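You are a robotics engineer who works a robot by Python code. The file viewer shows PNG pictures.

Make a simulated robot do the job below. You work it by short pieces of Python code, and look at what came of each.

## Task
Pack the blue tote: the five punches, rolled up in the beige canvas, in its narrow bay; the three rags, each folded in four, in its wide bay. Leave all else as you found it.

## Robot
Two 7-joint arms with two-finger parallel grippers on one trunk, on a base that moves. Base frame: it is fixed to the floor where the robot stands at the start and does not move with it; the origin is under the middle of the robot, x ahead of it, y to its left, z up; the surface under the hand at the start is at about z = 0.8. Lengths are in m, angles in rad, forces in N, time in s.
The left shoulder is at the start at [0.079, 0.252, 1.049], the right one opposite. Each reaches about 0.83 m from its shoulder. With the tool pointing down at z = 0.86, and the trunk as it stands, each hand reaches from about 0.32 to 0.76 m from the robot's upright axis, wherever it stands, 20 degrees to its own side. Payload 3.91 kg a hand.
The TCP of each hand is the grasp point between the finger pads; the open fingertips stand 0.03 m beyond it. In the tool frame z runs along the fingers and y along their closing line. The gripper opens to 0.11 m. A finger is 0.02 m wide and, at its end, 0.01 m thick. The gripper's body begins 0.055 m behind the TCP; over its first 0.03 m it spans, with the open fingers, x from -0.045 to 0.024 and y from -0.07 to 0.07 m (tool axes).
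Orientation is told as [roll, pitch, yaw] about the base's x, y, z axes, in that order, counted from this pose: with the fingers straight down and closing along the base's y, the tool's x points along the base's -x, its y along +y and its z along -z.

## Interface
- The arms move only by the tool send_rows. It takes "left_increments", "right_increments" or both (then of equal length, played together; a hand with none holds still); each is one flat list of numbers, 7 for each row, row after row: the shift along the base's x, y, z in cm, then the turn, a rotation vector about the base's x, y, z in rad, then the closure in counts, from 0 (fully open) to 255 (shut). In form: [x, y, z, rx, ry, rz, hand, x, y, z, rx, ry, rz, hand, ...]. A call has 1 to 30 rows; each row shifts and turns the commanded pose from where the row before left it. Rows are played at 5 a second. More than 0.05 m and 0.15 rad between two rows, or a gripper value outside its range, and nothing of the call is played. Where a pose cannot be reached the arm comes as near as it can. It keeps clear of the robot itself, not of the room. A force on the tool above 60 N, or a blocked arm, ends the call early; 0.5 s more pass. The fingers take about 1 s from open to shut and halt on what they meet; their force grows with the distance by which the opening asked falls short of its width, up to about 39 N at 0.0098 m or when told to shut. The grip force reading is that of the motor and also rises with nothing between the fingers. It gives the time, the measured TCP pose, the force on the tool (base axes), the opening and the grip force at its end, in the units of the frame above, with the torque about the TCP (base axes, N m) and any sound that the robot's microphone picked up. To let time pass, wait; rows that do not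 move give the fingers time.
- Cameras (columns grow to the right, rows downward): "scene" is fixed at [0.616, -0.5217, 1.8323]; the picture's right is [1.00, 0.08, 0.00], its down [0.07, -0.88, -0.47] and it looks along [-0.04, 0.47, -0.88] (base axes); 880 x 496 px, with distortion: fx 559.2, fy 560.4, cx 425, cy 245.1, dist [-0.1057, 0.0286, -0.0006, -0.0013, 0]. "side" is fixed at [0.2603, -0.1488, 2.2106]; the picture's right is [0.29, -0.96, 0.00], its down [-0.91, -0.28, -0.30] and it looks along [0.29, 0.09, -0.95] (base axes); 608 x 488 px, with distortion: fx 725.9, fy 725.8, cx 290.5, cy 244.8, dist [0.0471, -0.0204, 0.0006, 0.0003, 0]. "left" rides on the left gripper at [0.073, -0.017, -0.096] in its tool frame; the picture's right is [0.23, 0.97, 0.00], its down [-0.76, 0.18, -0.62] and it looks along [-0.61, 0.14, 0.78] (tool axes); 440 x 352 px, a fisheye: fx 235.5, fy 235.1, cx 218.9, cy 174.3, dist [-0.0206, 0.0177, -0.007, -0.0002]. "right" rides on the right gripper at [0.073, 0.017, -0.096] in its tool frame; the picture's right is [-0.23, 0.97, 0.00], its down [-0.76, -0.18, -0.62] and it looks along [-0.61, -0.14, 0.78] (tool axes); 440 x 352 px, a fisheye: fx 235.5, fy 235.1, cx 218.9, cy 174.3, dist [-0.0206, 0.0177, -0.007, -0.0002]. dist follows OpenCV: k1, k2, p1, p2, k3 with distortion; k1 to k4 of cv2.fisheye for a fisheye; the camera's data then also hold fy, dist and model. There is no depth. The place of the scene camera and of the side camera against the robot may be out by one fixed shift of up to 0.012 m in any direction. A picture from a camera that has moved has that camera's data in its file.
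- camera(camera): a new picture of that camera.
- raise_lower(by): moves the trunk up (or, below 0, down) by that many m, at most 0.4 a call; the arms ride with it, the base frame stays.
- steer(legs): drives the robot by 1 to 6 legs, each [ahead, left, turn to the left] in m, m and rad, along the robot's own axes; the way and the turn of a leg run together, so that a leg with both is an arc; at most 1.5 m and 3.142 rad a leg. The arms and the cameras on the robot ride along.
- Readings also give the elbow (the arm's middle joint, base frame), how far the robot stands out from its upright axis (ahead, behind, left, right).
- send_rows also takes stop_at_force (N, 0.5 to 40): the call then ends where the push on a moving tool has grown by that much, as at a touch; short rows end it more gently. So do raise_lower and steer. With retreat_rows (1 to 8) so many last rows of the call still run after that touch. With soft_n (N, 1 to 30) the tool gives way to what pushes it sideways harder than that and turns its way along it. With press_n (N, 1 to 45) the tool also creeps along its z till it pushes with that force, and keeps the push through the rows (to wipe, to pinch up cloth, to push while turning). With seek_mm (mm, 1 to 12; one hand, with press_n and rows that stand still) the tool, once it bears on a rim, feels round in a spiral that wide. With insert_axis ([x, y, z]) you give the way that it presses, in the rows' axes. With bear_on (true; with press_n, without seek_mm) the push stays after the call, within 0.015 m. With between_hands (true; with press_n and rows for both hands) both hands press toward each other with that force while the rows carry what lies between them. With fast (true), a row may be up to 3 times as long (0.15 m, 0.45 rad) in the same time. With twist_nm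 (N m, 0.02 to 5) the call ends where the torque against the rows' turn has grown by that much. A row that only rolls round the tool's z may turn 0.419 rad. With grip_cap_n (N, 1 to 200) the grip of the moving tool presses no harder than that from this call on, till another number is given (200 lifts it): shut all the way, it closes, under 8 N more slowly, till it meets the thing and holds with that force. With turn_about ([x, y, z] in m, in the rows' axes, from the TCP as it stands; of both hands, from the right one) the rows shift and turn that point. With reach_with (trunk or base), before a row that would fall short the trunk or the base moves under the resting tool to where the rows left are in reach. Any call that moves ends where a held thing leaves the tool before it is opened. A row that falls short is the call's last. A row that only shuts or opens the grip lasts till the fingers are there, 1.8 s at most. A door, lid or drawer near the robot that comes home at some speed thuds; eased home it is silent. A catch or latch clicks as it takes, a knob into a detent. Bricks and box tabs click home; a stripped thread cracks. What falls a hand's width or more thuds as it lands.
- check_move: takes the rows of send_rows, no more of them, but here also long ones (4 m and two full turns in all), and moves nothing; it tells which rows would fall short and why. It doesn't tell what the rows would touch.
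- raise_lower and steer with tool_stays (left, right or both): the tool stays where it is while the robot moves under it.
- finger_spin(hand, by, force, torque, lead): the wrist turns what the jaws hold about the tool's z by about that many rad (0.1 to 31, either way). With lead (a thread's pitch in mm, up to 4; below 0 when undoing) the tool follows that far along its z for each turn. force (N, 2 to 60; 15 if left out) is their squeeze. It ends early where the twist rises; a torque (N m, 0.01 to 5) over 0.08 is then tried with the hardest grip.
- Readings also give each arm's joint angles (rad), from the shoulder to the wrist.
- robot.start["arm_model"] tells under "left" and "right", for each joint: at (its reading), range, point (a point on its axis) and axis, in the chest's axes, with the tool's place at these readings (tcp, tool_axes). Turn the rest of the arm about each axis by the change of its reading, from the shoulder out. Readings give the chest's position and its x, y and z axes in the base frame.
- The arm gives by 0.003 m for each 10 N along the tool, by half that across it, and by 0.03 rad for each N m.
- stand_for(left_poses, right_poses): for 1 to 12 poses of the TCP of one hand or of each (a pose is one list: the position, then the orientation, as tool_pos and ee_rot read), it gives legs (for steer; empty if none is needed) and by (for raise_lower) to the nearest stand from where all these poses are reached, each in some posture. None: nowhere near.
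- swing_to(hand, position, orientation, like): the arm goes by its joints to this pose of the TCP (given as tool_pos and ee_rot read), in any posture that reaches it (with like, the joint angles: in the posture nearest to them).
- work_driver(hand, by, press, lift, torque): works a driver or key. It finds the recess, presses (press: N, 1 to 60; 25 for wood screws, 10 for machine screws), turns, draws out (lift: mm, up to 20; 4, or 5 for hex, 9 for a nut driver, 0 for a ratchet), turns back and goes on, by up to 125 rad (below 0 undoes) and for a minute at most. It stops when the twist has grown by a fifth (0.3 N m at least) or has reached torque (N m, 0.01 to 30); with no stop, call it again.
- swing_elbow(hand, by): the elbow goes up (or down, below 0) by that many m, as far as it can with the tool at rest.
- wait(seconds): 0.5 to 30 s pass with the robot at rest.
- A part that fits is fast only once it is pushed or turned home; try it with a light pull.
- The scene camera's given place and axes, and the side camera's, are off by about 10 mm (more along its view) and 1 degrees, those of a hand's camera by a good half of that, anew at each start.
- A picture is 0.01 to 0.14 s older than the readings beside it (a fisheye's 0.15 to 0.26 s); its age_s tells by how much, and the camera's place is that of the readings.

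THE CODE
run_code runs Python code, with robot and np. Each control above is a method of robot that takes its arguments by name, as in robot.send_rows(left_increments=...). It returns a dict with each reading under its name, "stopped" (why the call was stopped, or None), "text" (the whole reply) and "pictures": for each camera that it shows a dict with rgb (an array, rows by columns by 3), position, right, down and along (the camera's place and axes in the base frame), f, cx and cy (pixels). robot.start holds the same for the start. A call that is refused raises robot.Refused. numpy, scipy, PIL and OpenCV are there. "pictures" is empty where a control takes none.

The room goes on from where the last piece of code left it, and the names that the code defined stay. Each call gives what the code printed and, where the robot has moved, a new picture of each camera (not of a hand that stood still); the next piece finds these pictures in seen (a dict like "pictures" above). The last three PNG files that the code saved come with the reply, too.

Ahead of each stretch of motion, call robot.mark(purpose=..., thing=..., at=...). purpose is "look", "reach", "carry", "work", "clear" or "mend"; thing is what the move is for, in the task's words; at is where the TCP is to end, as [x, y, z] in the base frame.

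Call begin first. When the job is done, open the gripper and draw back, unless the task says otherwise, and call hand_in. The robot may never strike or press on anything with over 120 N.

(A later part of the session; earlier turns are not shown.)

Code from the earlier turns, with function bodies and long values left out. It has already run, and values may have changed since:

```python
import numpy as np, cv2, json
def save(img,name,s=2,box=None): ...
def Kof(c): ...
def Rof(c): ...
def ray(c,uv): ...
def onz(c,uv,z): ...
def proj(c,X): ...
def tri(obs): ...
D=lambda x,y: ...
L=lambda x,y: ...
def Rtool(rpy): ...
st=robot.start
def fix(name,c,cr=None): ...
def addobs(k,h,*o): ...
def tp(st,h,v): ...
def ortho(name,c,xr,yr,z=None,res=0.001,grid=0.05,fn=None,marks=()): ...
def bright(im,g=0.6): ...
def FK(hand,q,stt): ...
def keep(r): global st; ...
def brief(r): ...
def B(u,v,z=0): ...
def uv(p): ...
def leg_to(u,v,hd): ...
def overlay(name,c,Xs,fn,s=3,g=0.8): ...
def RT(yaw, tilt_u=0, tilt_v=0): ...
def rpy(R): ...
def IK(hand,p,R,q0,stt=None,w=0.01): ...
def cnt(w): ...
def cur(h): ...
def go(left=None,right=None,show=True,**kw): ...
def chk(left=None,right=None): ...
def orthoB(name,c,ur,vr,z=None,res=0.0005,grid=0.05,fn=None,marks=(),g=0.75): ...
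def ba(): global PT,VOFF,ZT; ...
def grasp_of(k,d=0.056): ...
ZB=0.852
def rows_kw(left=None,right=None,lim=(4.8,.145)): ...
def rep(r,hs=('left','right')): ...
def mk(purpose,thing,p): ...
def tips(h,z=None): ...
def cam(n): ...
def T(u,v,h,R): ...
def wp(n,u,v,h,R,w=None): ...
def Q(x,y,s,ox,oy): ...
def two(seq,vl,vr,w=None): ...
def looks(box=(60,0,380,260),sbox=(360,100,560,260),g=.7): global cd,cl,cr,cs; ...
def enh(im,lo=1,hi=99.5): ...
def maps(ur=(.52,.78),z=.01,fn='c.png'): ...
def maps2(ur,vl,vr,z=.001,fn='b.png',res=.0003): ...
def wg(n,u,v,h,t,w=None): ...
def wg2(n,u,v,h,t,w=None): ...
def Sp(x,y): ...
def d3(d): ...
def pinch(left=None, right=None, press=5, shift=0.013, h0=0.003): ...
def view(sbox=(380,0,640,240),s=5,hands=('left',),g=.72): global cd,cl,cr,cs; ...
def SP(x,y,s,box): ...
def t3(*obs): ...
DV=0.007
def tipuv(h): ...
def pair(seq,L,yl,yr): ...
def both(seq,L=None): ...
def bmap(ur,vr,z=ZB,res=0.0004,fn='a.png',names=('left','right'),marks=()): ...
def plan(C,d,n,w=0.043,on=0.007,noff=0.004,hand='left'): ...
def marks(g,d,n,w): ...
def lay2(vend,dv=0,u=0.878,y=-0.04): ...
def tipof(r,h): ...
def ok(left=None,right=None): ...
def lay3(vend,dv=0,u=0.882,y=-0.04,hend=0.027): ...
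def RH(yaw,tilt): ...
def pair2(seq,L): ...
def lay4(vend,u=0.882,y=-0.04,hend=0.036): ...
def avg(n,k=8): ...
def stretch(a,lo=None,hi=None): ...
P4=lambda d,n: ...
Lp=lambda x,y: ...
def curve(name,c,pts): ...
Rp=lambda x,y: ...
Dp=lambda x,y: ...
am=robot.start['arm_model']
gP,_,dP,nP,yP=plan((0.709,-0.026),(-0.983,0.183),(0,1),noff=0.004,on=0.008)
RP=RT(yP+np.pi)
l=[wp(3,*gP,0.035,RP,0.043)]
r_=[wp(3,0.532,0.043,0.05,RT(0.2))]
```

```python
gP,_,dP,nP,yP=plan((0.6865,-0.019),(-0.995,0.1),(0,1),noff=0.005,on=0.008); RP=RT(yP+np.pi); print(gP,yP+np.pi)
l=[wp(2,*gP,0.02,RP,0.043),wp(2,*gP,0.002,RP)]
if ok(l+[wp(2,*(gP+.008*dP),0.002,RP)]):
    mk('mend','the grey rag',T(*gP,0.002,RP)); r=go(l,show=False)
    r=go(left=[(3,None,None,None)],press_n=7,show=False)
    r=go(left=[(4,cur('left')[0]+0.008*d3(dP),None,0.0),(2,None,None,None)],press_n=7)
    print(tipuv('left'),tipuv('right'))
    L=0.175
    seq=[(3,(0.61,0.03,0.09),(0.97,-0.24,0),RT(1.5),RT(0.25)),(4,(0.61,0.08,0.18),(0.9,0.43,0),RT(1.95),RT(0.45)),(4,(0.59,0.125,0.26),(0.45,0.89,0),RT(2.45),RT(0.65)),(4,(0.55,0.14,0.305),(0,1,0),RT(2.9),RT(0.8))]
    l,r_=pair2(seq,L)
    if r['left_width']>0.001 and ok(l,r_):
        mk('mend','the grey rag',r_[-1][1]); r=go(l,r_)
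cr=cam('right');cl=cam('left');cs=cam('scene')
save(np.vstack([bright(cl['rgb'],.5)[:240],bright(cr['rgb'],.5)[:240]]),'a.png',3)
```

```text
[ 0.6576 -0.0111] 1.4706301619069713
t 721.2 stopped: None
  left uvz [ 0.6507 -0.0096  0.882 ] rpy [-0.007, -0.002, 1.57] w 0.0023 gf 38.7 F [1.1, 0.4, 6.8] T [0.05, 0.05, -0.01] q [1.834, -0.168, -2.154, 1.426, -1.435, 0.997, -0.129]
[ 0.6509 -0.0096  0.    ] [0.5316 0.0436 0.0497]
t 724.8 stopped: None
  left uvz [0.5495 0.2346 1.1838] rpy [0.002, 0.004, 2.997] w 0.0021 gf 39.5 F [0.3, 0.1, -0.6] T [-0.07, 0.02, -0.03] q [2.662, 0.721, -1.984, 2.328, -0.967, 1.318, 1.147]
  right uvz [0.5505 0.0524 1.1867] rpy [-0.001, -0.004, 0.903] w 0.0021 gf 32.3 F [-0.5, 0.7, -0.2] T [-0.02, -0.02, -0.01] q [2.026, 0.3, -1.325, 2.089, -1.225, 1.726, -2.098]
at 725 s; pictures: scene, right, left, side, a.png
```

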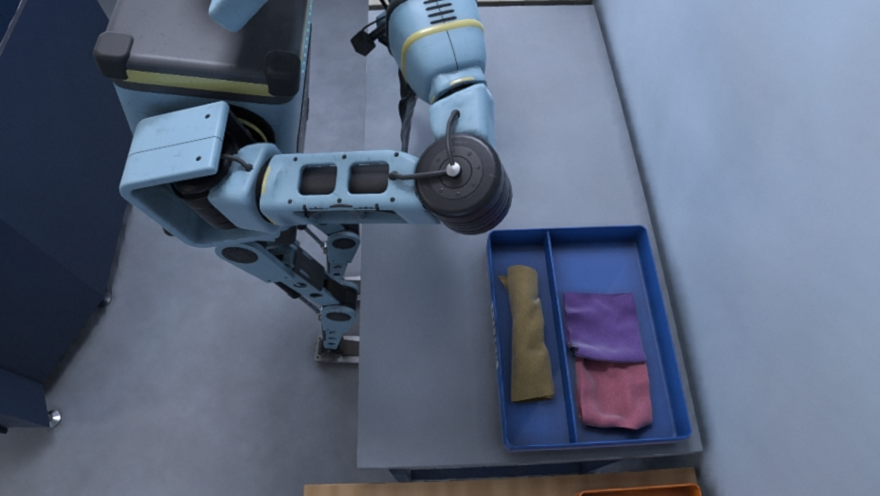

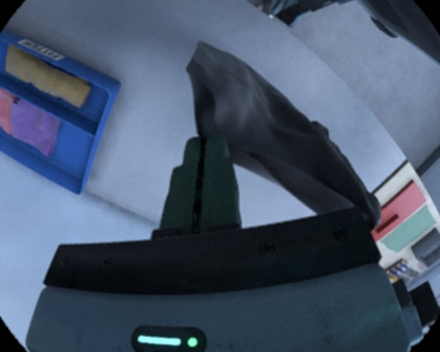

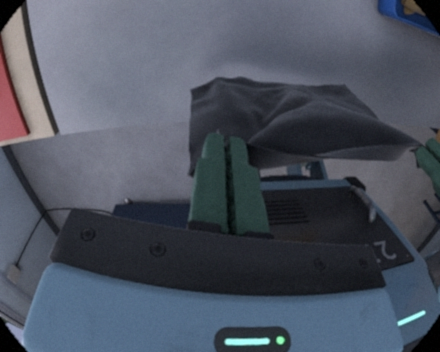

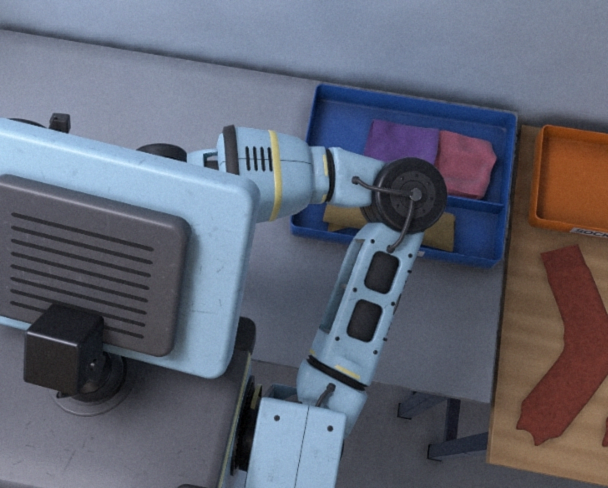

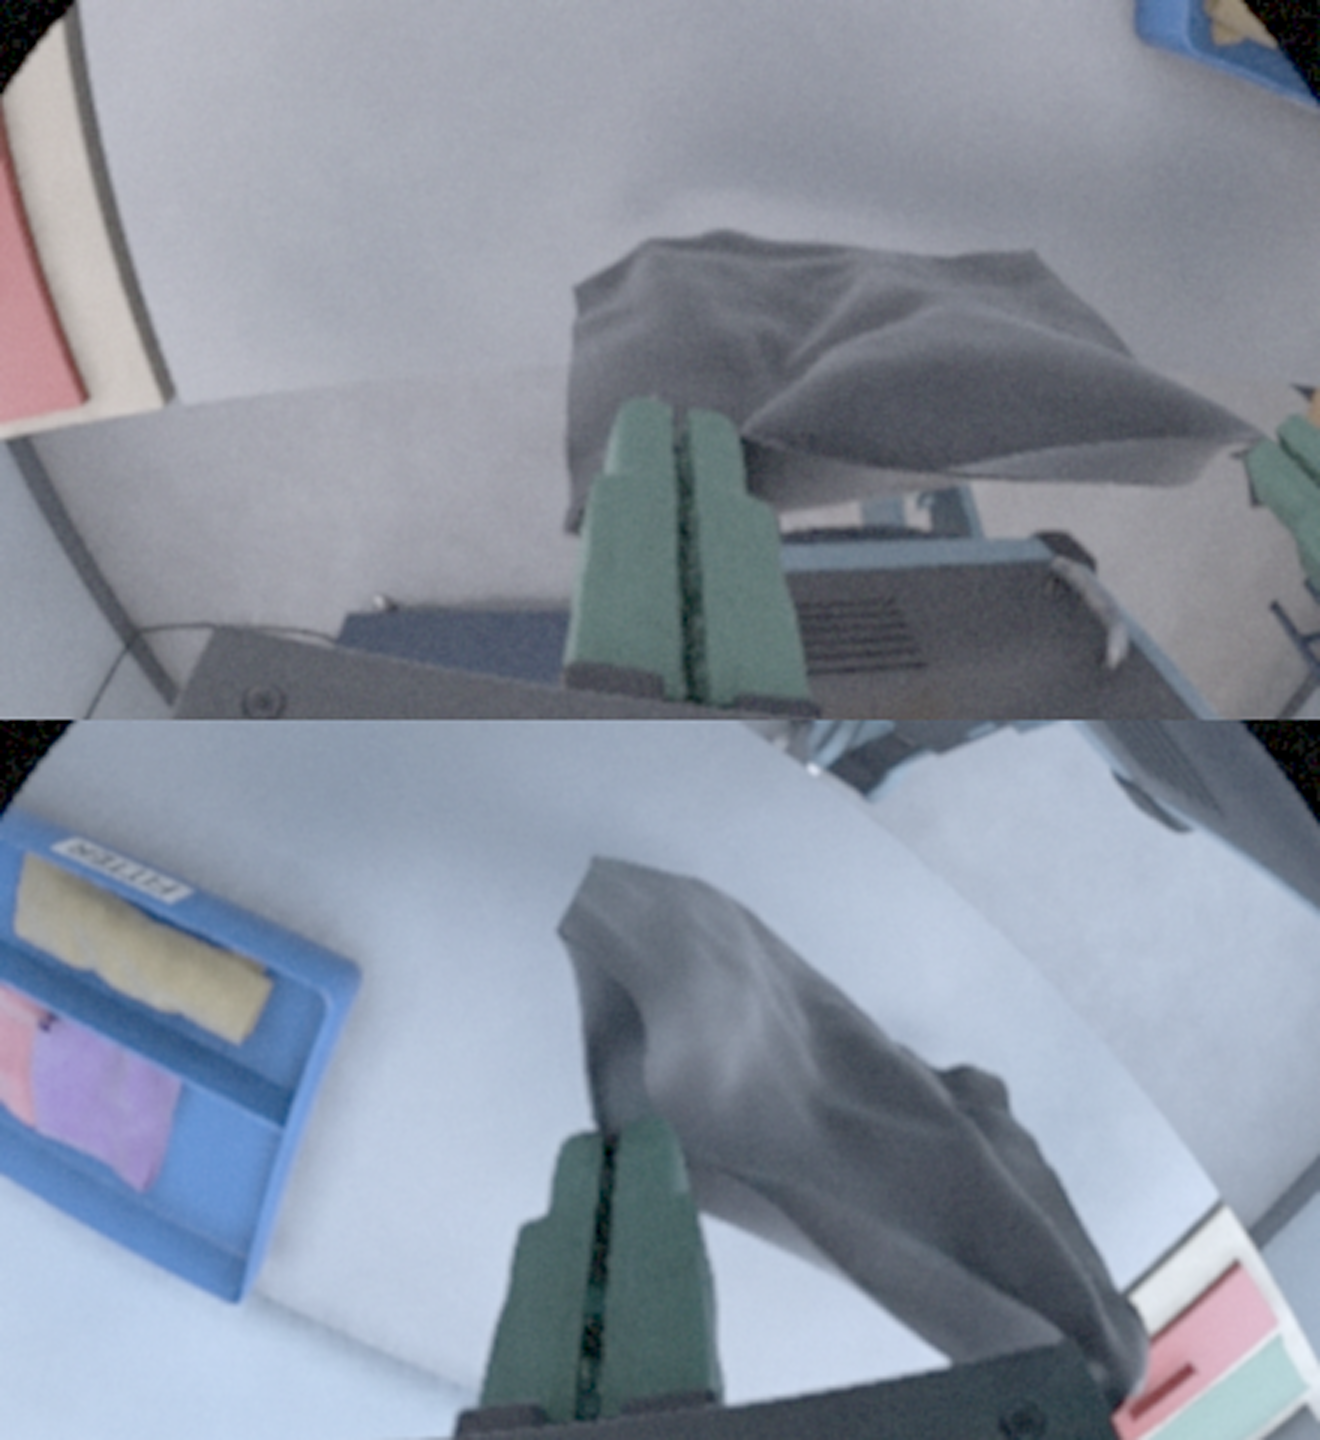

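```python
cr=avg('right',2);cl=avg('left',2);cs=cam('scene')
cr=cam('right');cl=cam('left')
save(bright(cl['rgb'],.5),'a.png',5,box=(170,50,440,200))
save(bright(cr['rgb'],.5),'b.png',5,box=(160,20,420,240))
```

```text
at 728 s; pictures: a.png, b.png
```

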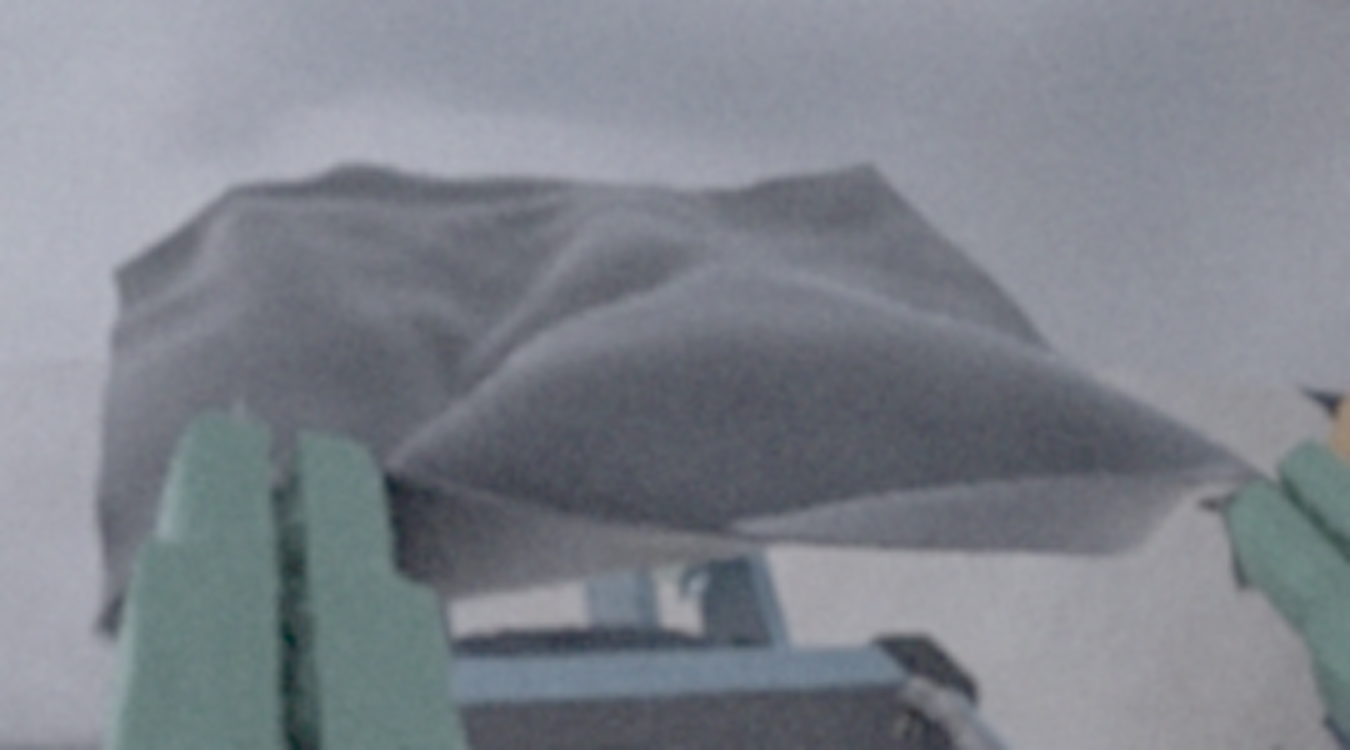

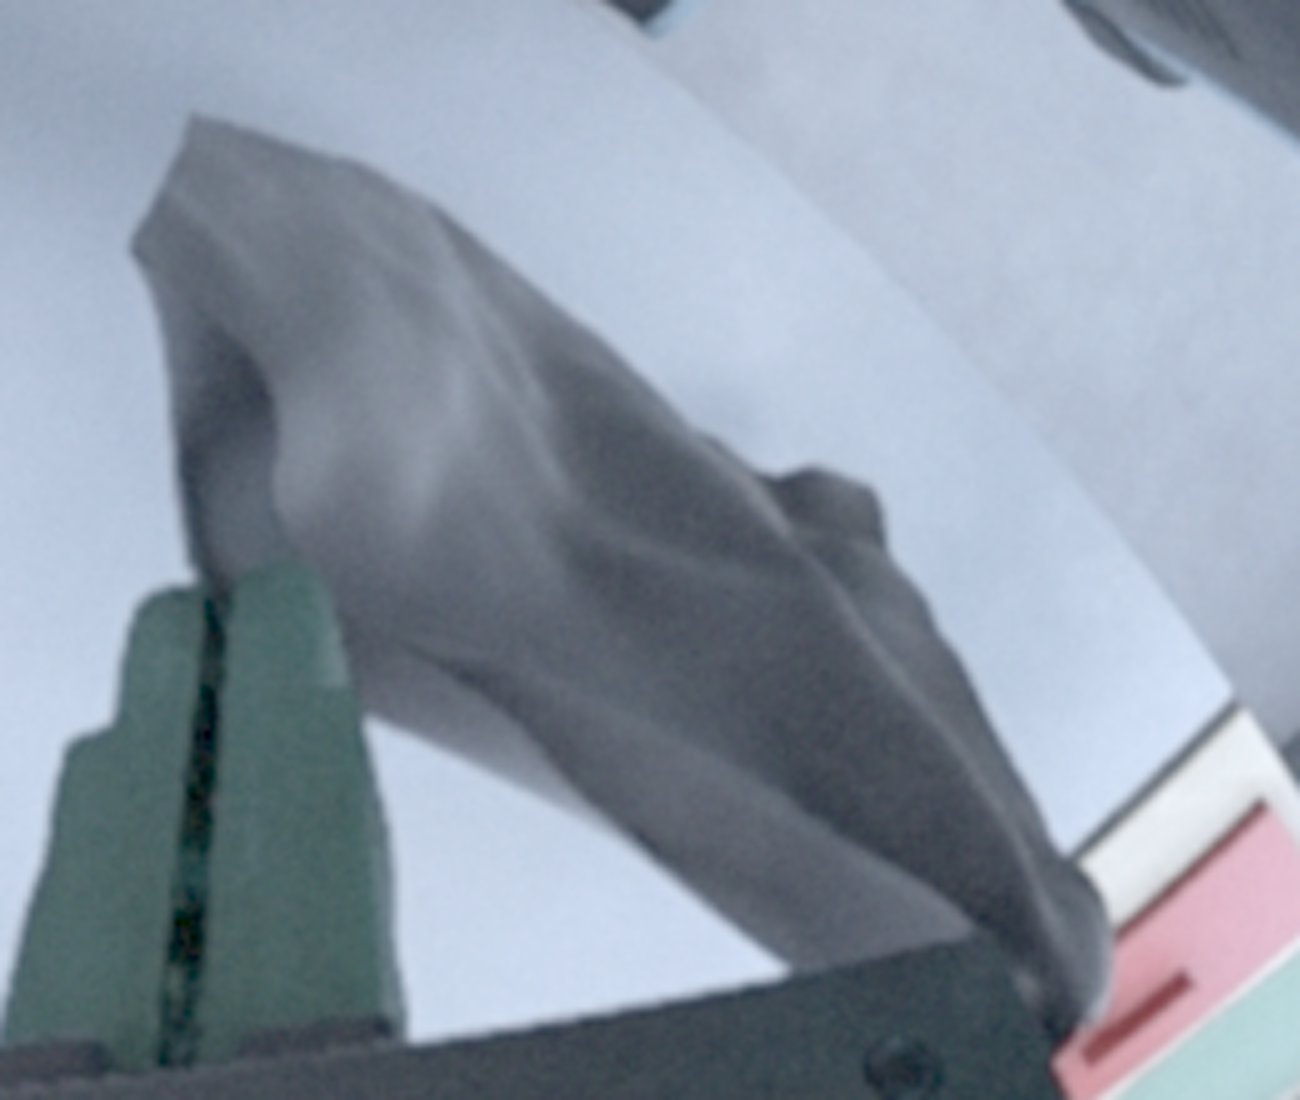

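```python
Lp=lambda x,y: SP(x,y,5,(170,50)); Rp=lambda x,y: SP(x,y,5,(160,20))
for nme,a,b in [('BR',(872,165),(193,114)),('BR2',(872,165),(130,248)),('BL',(115,273),(878,490)),('BL2',(115,273),(815,467)),('bump',(355,165),(705,437)),('k',(232,187),(815,467))]:
    X,e=t3(('left',cl,Lp(*a)),('right',cr,Rp(*b))); print(nme,X-[0,0,ZB],e)
```

```text
BR [0.5323 0.0102 0.0437] 1.4
BR2 [0.5562 0.0274 0.0953] 12.4
BL [0.4936 0.2804 0.0644] 2.0
BL2 [0.4967 0.2745 0.0473] 8.0
bump [0.5248 0.2055 0.0685] 1.1
k [0.5118 0.2467 0.0627] 3.7
at 728 s; pictures: none, as the robot has not moved
```

```python
S=[(2,0.572,0.268,0.013,0.8),(2,0.61,0.218,0.013,0.8),(3,0.70,0.128,0.012,0.72),(3,0.775,0.055,0.008,0.65),(3,0.825,0.010,0.002,0.58)]
l=[wp(n,u-(0.013-of),0.14+0.0885+DV,h-of,RT(2.95)) for n,u,h,of,y in S]
r_=[wp(n,u,0.14-0.0885,h,RT(y)) for n,u,h,of,y in S]
if ok(l,r_):
    mk('mend','the grey rag',r_[-1][1]); r=go(l,r_)
    cr=avg('right',2);cl=avg('left',2);cs=avg('scene',2)
    save(np.vstack([bright(cl['rgb'],.5)[:240],bright(cr['rgb'],.5)[:240]]),'a.png',3)
    bmap((0.50,0.88),(-0.06,0.34),res=0.0006,fn='b.png',names=('left','scene'),z=ZB+.001)
```

```text
t 730.9 stopped: None
  left uvz [0.8134 0.2355 0.8905] rpy [-0.001, -0.002, 3.054] w 0.0021 gf 38.8 F [0.4, 0.3, -0.2] T [-0.05, 0.04, -0.04] q [1.817, 0.332, -2.145, 1.229, -1.339, 1.051, 0.641]
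  right uvz [0.8239 0.0515 0.893 ] rpy [-0.005, -0.002, 0.679] w 0.0021 gf 33.0 F [-0.2, 0.2, 1.1] T [-0.02, 0.04, 0.04] q [1.55, 0.045, -1.648, 0.904, -1.719, 1.351, -2.834]
at 731 s; pictures: scene, right, left, side, a.png, b.png
```

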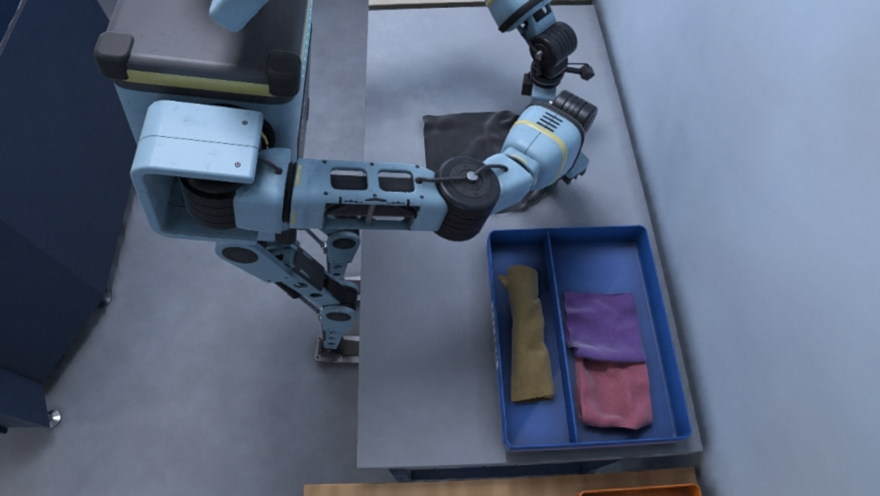

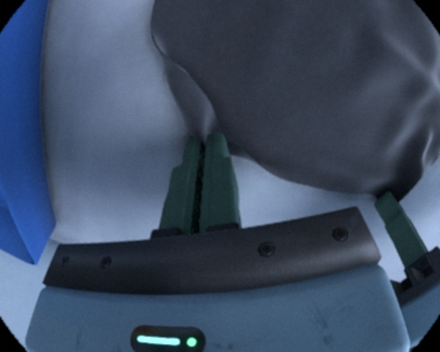

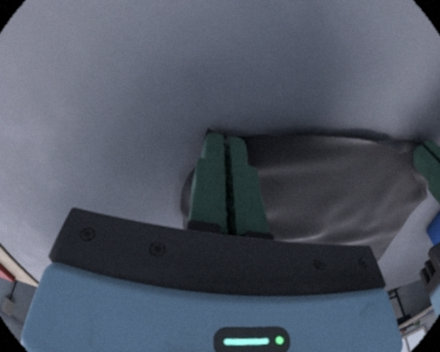

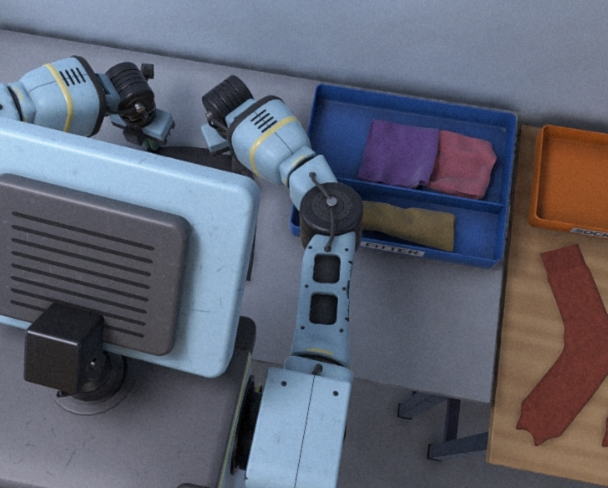

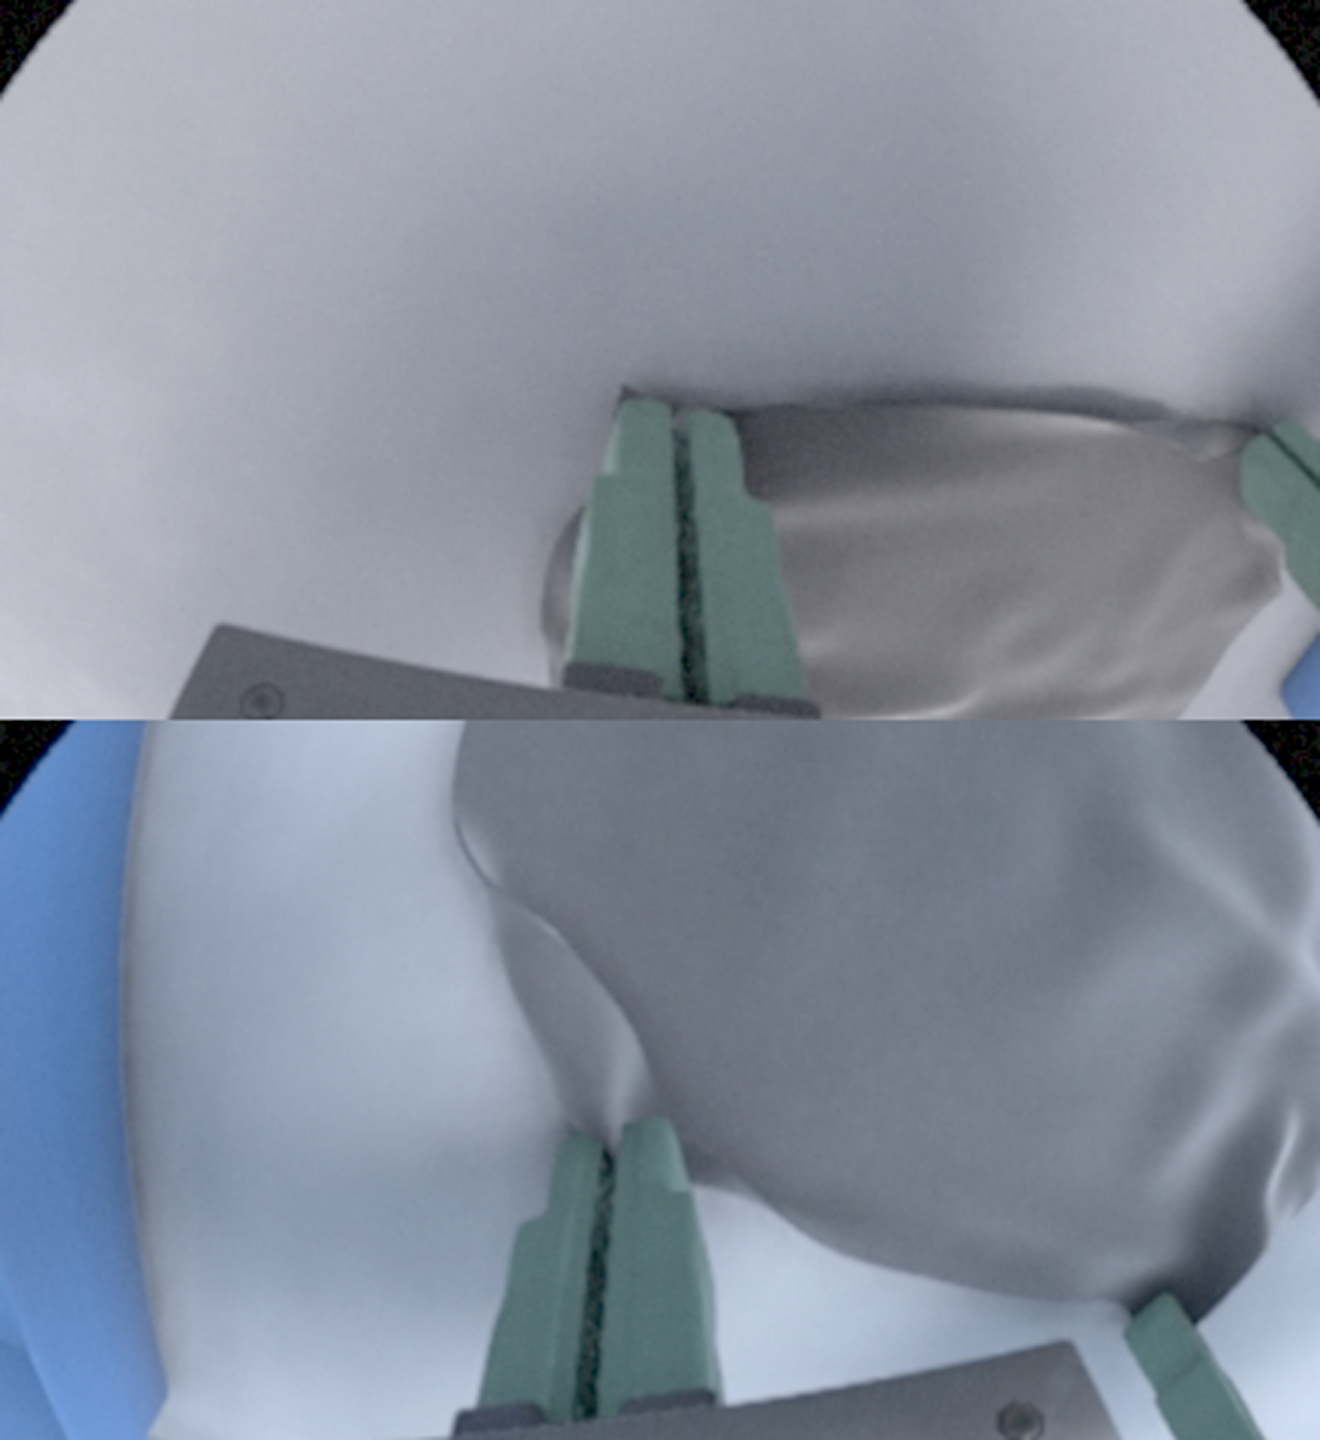

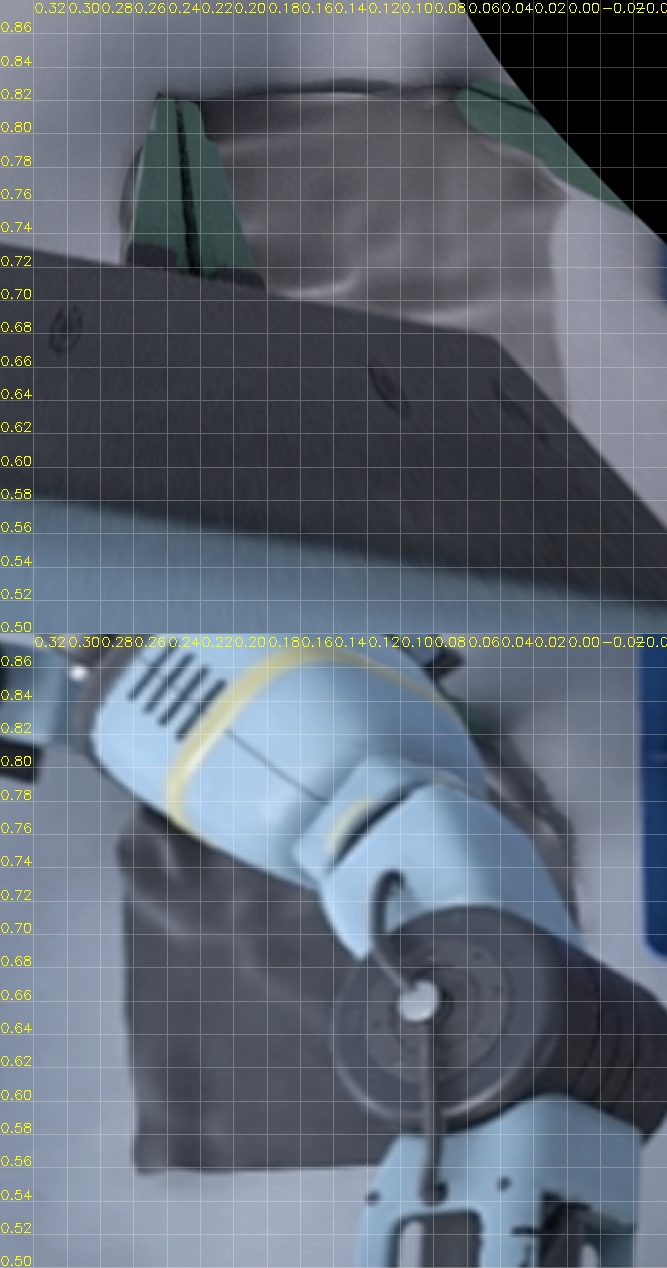

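```python
pl=tipuv('left')[:2]; pr=tipuv('right')[:2]
ol=np.array([0.19,0.98]); orr=np.array([np.sin(0.35),-np.cos(0.35)])
gl,_,dl,nl,yl=plan((0.560,0.281),(0.035,-1),(1,0),noff=0.004); gr,Rr_,dr,nr,yr=plan((0.570,0.008),(-0.035,1),(1,0),noff=0.004,hand='right'); Rl_=RT(yl+np.pi)
print(gl,yl,gr,yr)
l=[wp(3,*(pl+0.018*ol),0.005,RT(2.95),0.04),wp(2,*(pl+0.02*ol+[-0.005,0]),0.055,RT(2.97),0.043),wp(5,0.62,0.245,0.065,RT(3.1)),wp(2,*gl,0.045,Rl_)]
r_=[wp(3,*(pr+0.018*orr),0.007,RT(0.5),0.04),wp(2,*(pr+0.02*orr+[-0.005,0]),0.055,RT(0.45),0.043),wp(5,0.63,0.036,0.065,RT(0.12)),wp(2,*gr,0.045,Rr_)]
if ok(l,r_):
    mk('reach','the grey rag',T(*gr,0.002,Rr_)); r=go(l,r_)
    cr=avg('right',2);cl=avg('left',2);cs=avg('scene',2)
    save(np.vstack([bright(cl['rgb'],.5)[:240],bright(cr['rgb'],.5)[:240]]),'a.png',2.6)
    bmap((0.52,0.68),(-0.04,0.32),res=0.0003,fn='b.png',z=ZB+.001,marks=marks(gl,dl,nl,0.043)+marks(gr,dr,nr,0.043))
    orthoB('scene',cs,(0.50,0.88),(-0.06,0.34),z=ZB,res=0.0005,grid=0.02,fn='c.png',g=.6)
```

```text
[0.565  0.2527] 0.03498571882852576 [0.573  0.0366] 0.03498571882852576
t 734.1 stopped: None
  left uvz [0.5658 0.2528 0.9265] rpy [0.003, 0.004, -3.005] w 0.0429 gf 0.1 F [0.1, 0.3, -0.2] T [-0.02, 0.01, 0.0] q [1.955, 0.696, -2.215, 2.314, -1.864, 1.091, 1.682]
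  right uvz [0.5738 0.0365 0.926 ] rpy [0.0, 0.002, 0.136] w 0.0426 gf 0.1 F [-0.4, 0.4, 0.4] T [-0.06, -0.03, 0.03] q [1.539, 0.374, -1.723, 2.075, -1.895, 1.478, -1.44]
at 734 s; pictures: scene, right, left, side, a.png, b.png, c.png
```

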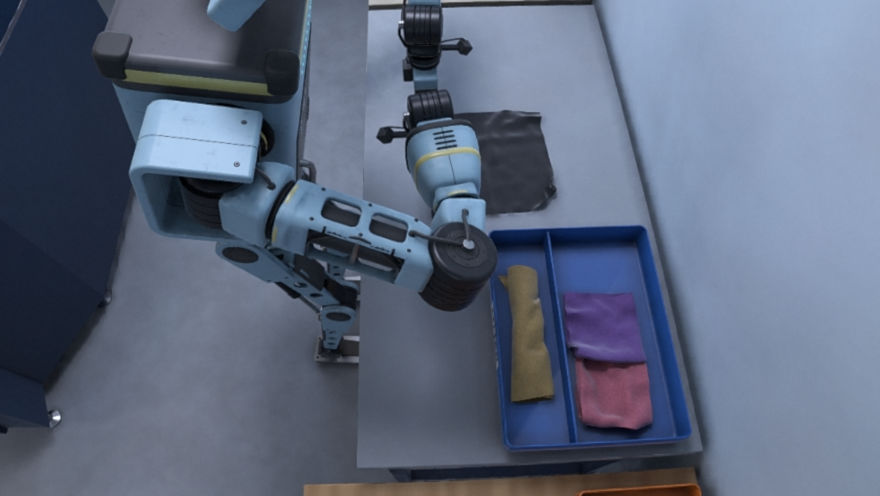

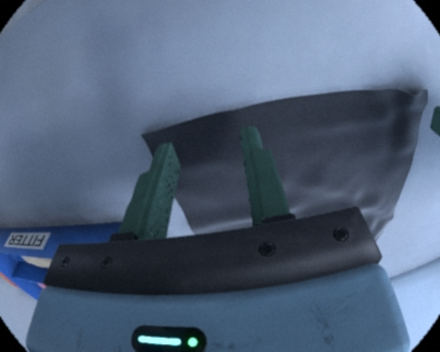

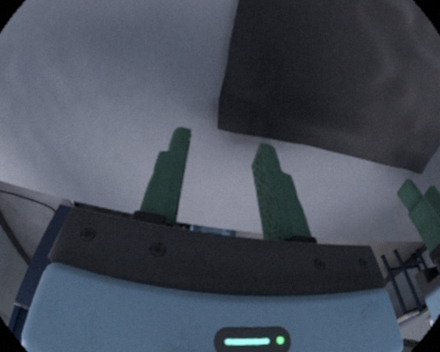

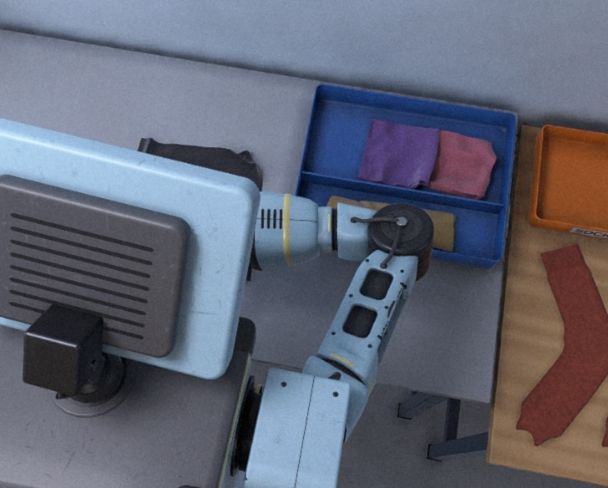

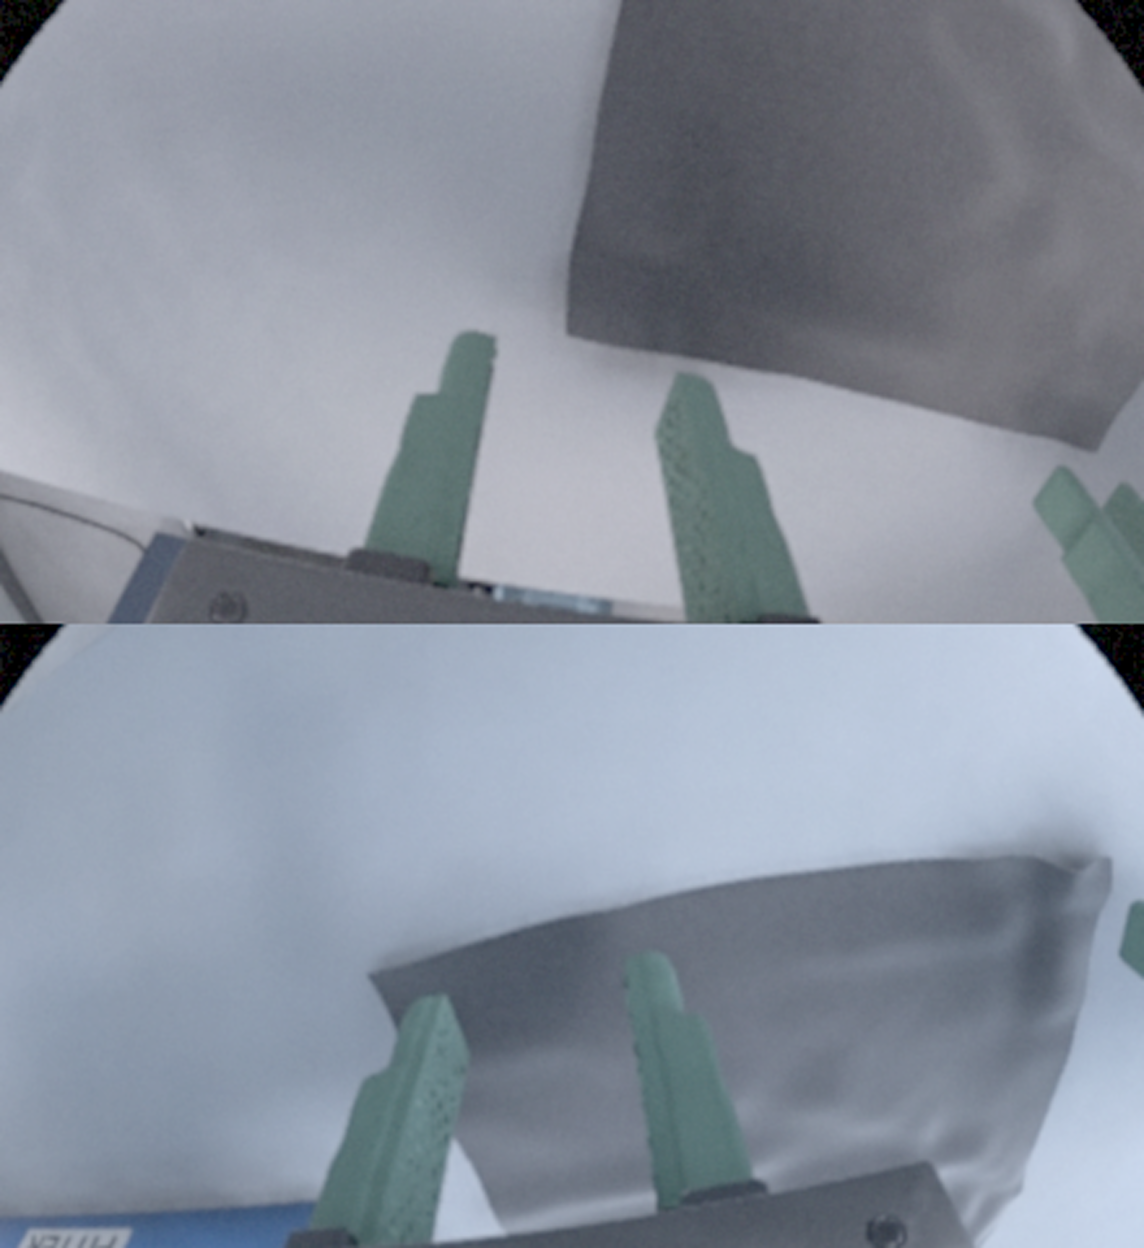

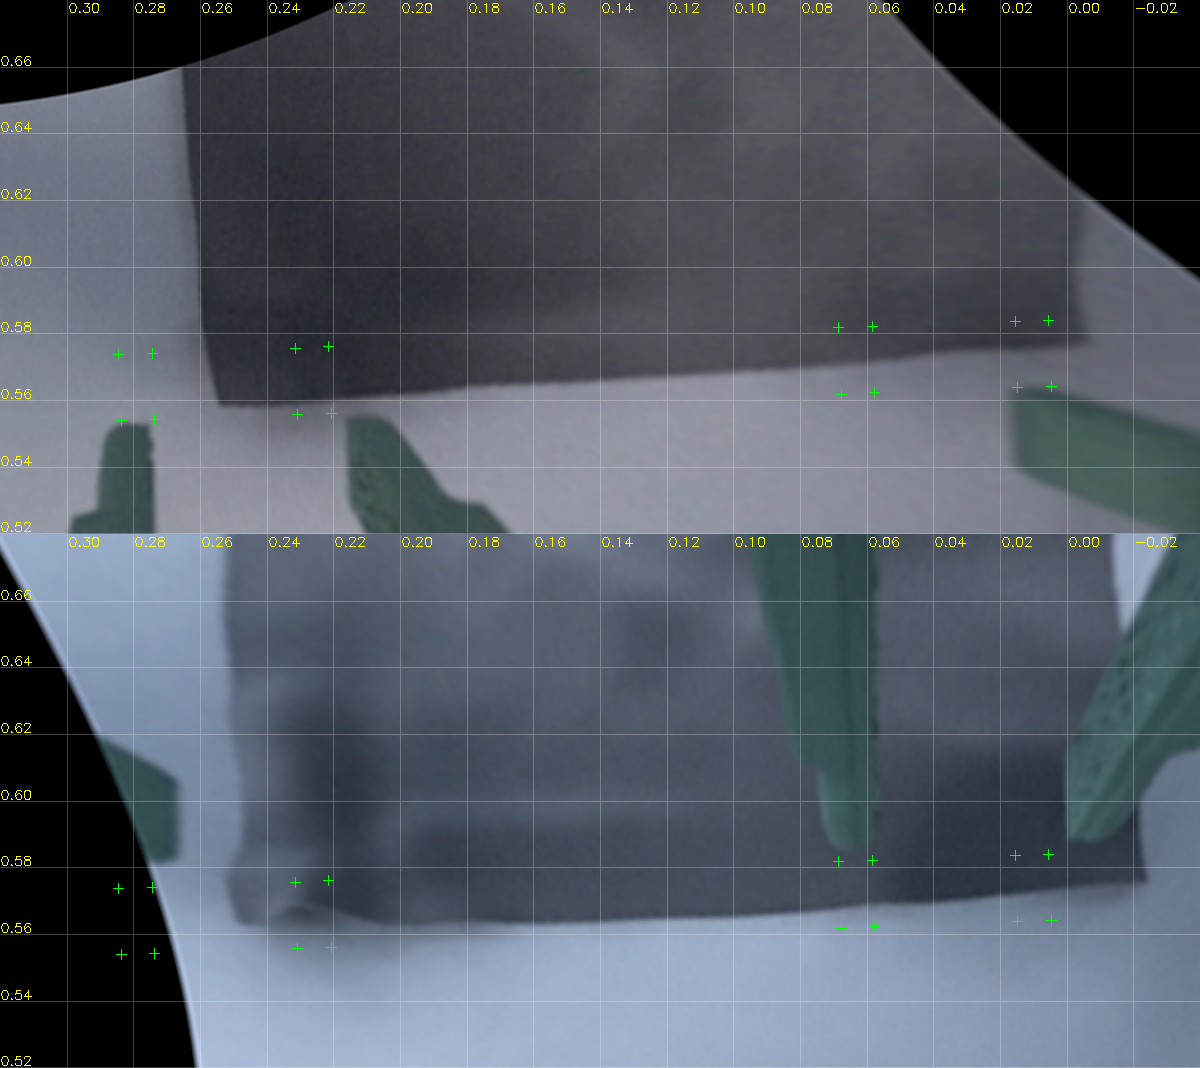

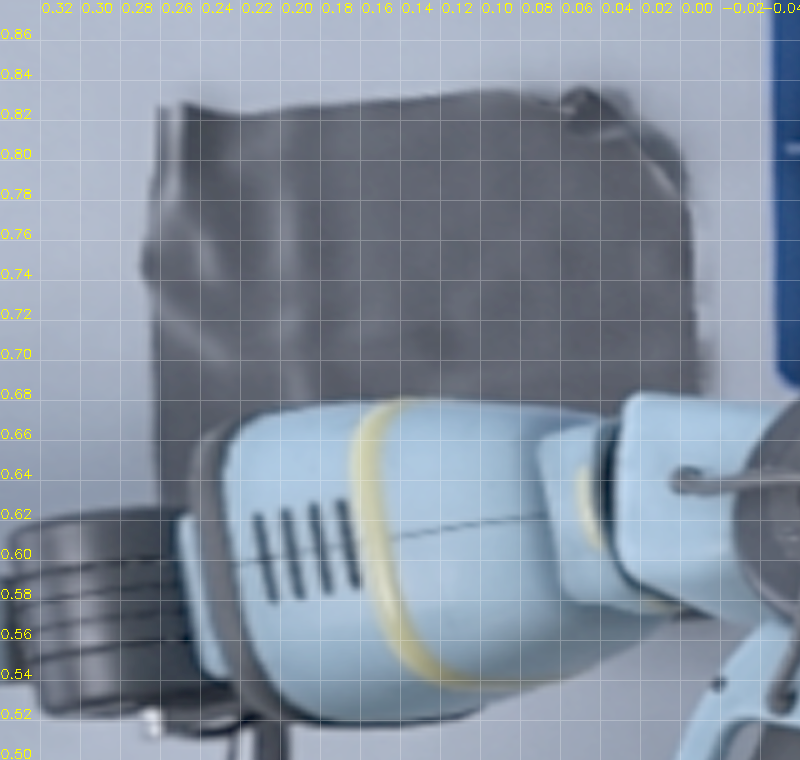

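```python
import linecache
ks=sorted([k for k in linecache.cache if k.startswith('code')],key=lambda k:int(k[4:]))
print(ks[-5:])
print(tipuv('left'),tipuv('right'))
```

```text
['code231', 'code232', 'code233', 'code234', 'code235']
[0.5659 0.2527 0.0445] [0.5738 0.0365 0.044 ]
at 734 s; pictures: none, as the robot has not moved
```

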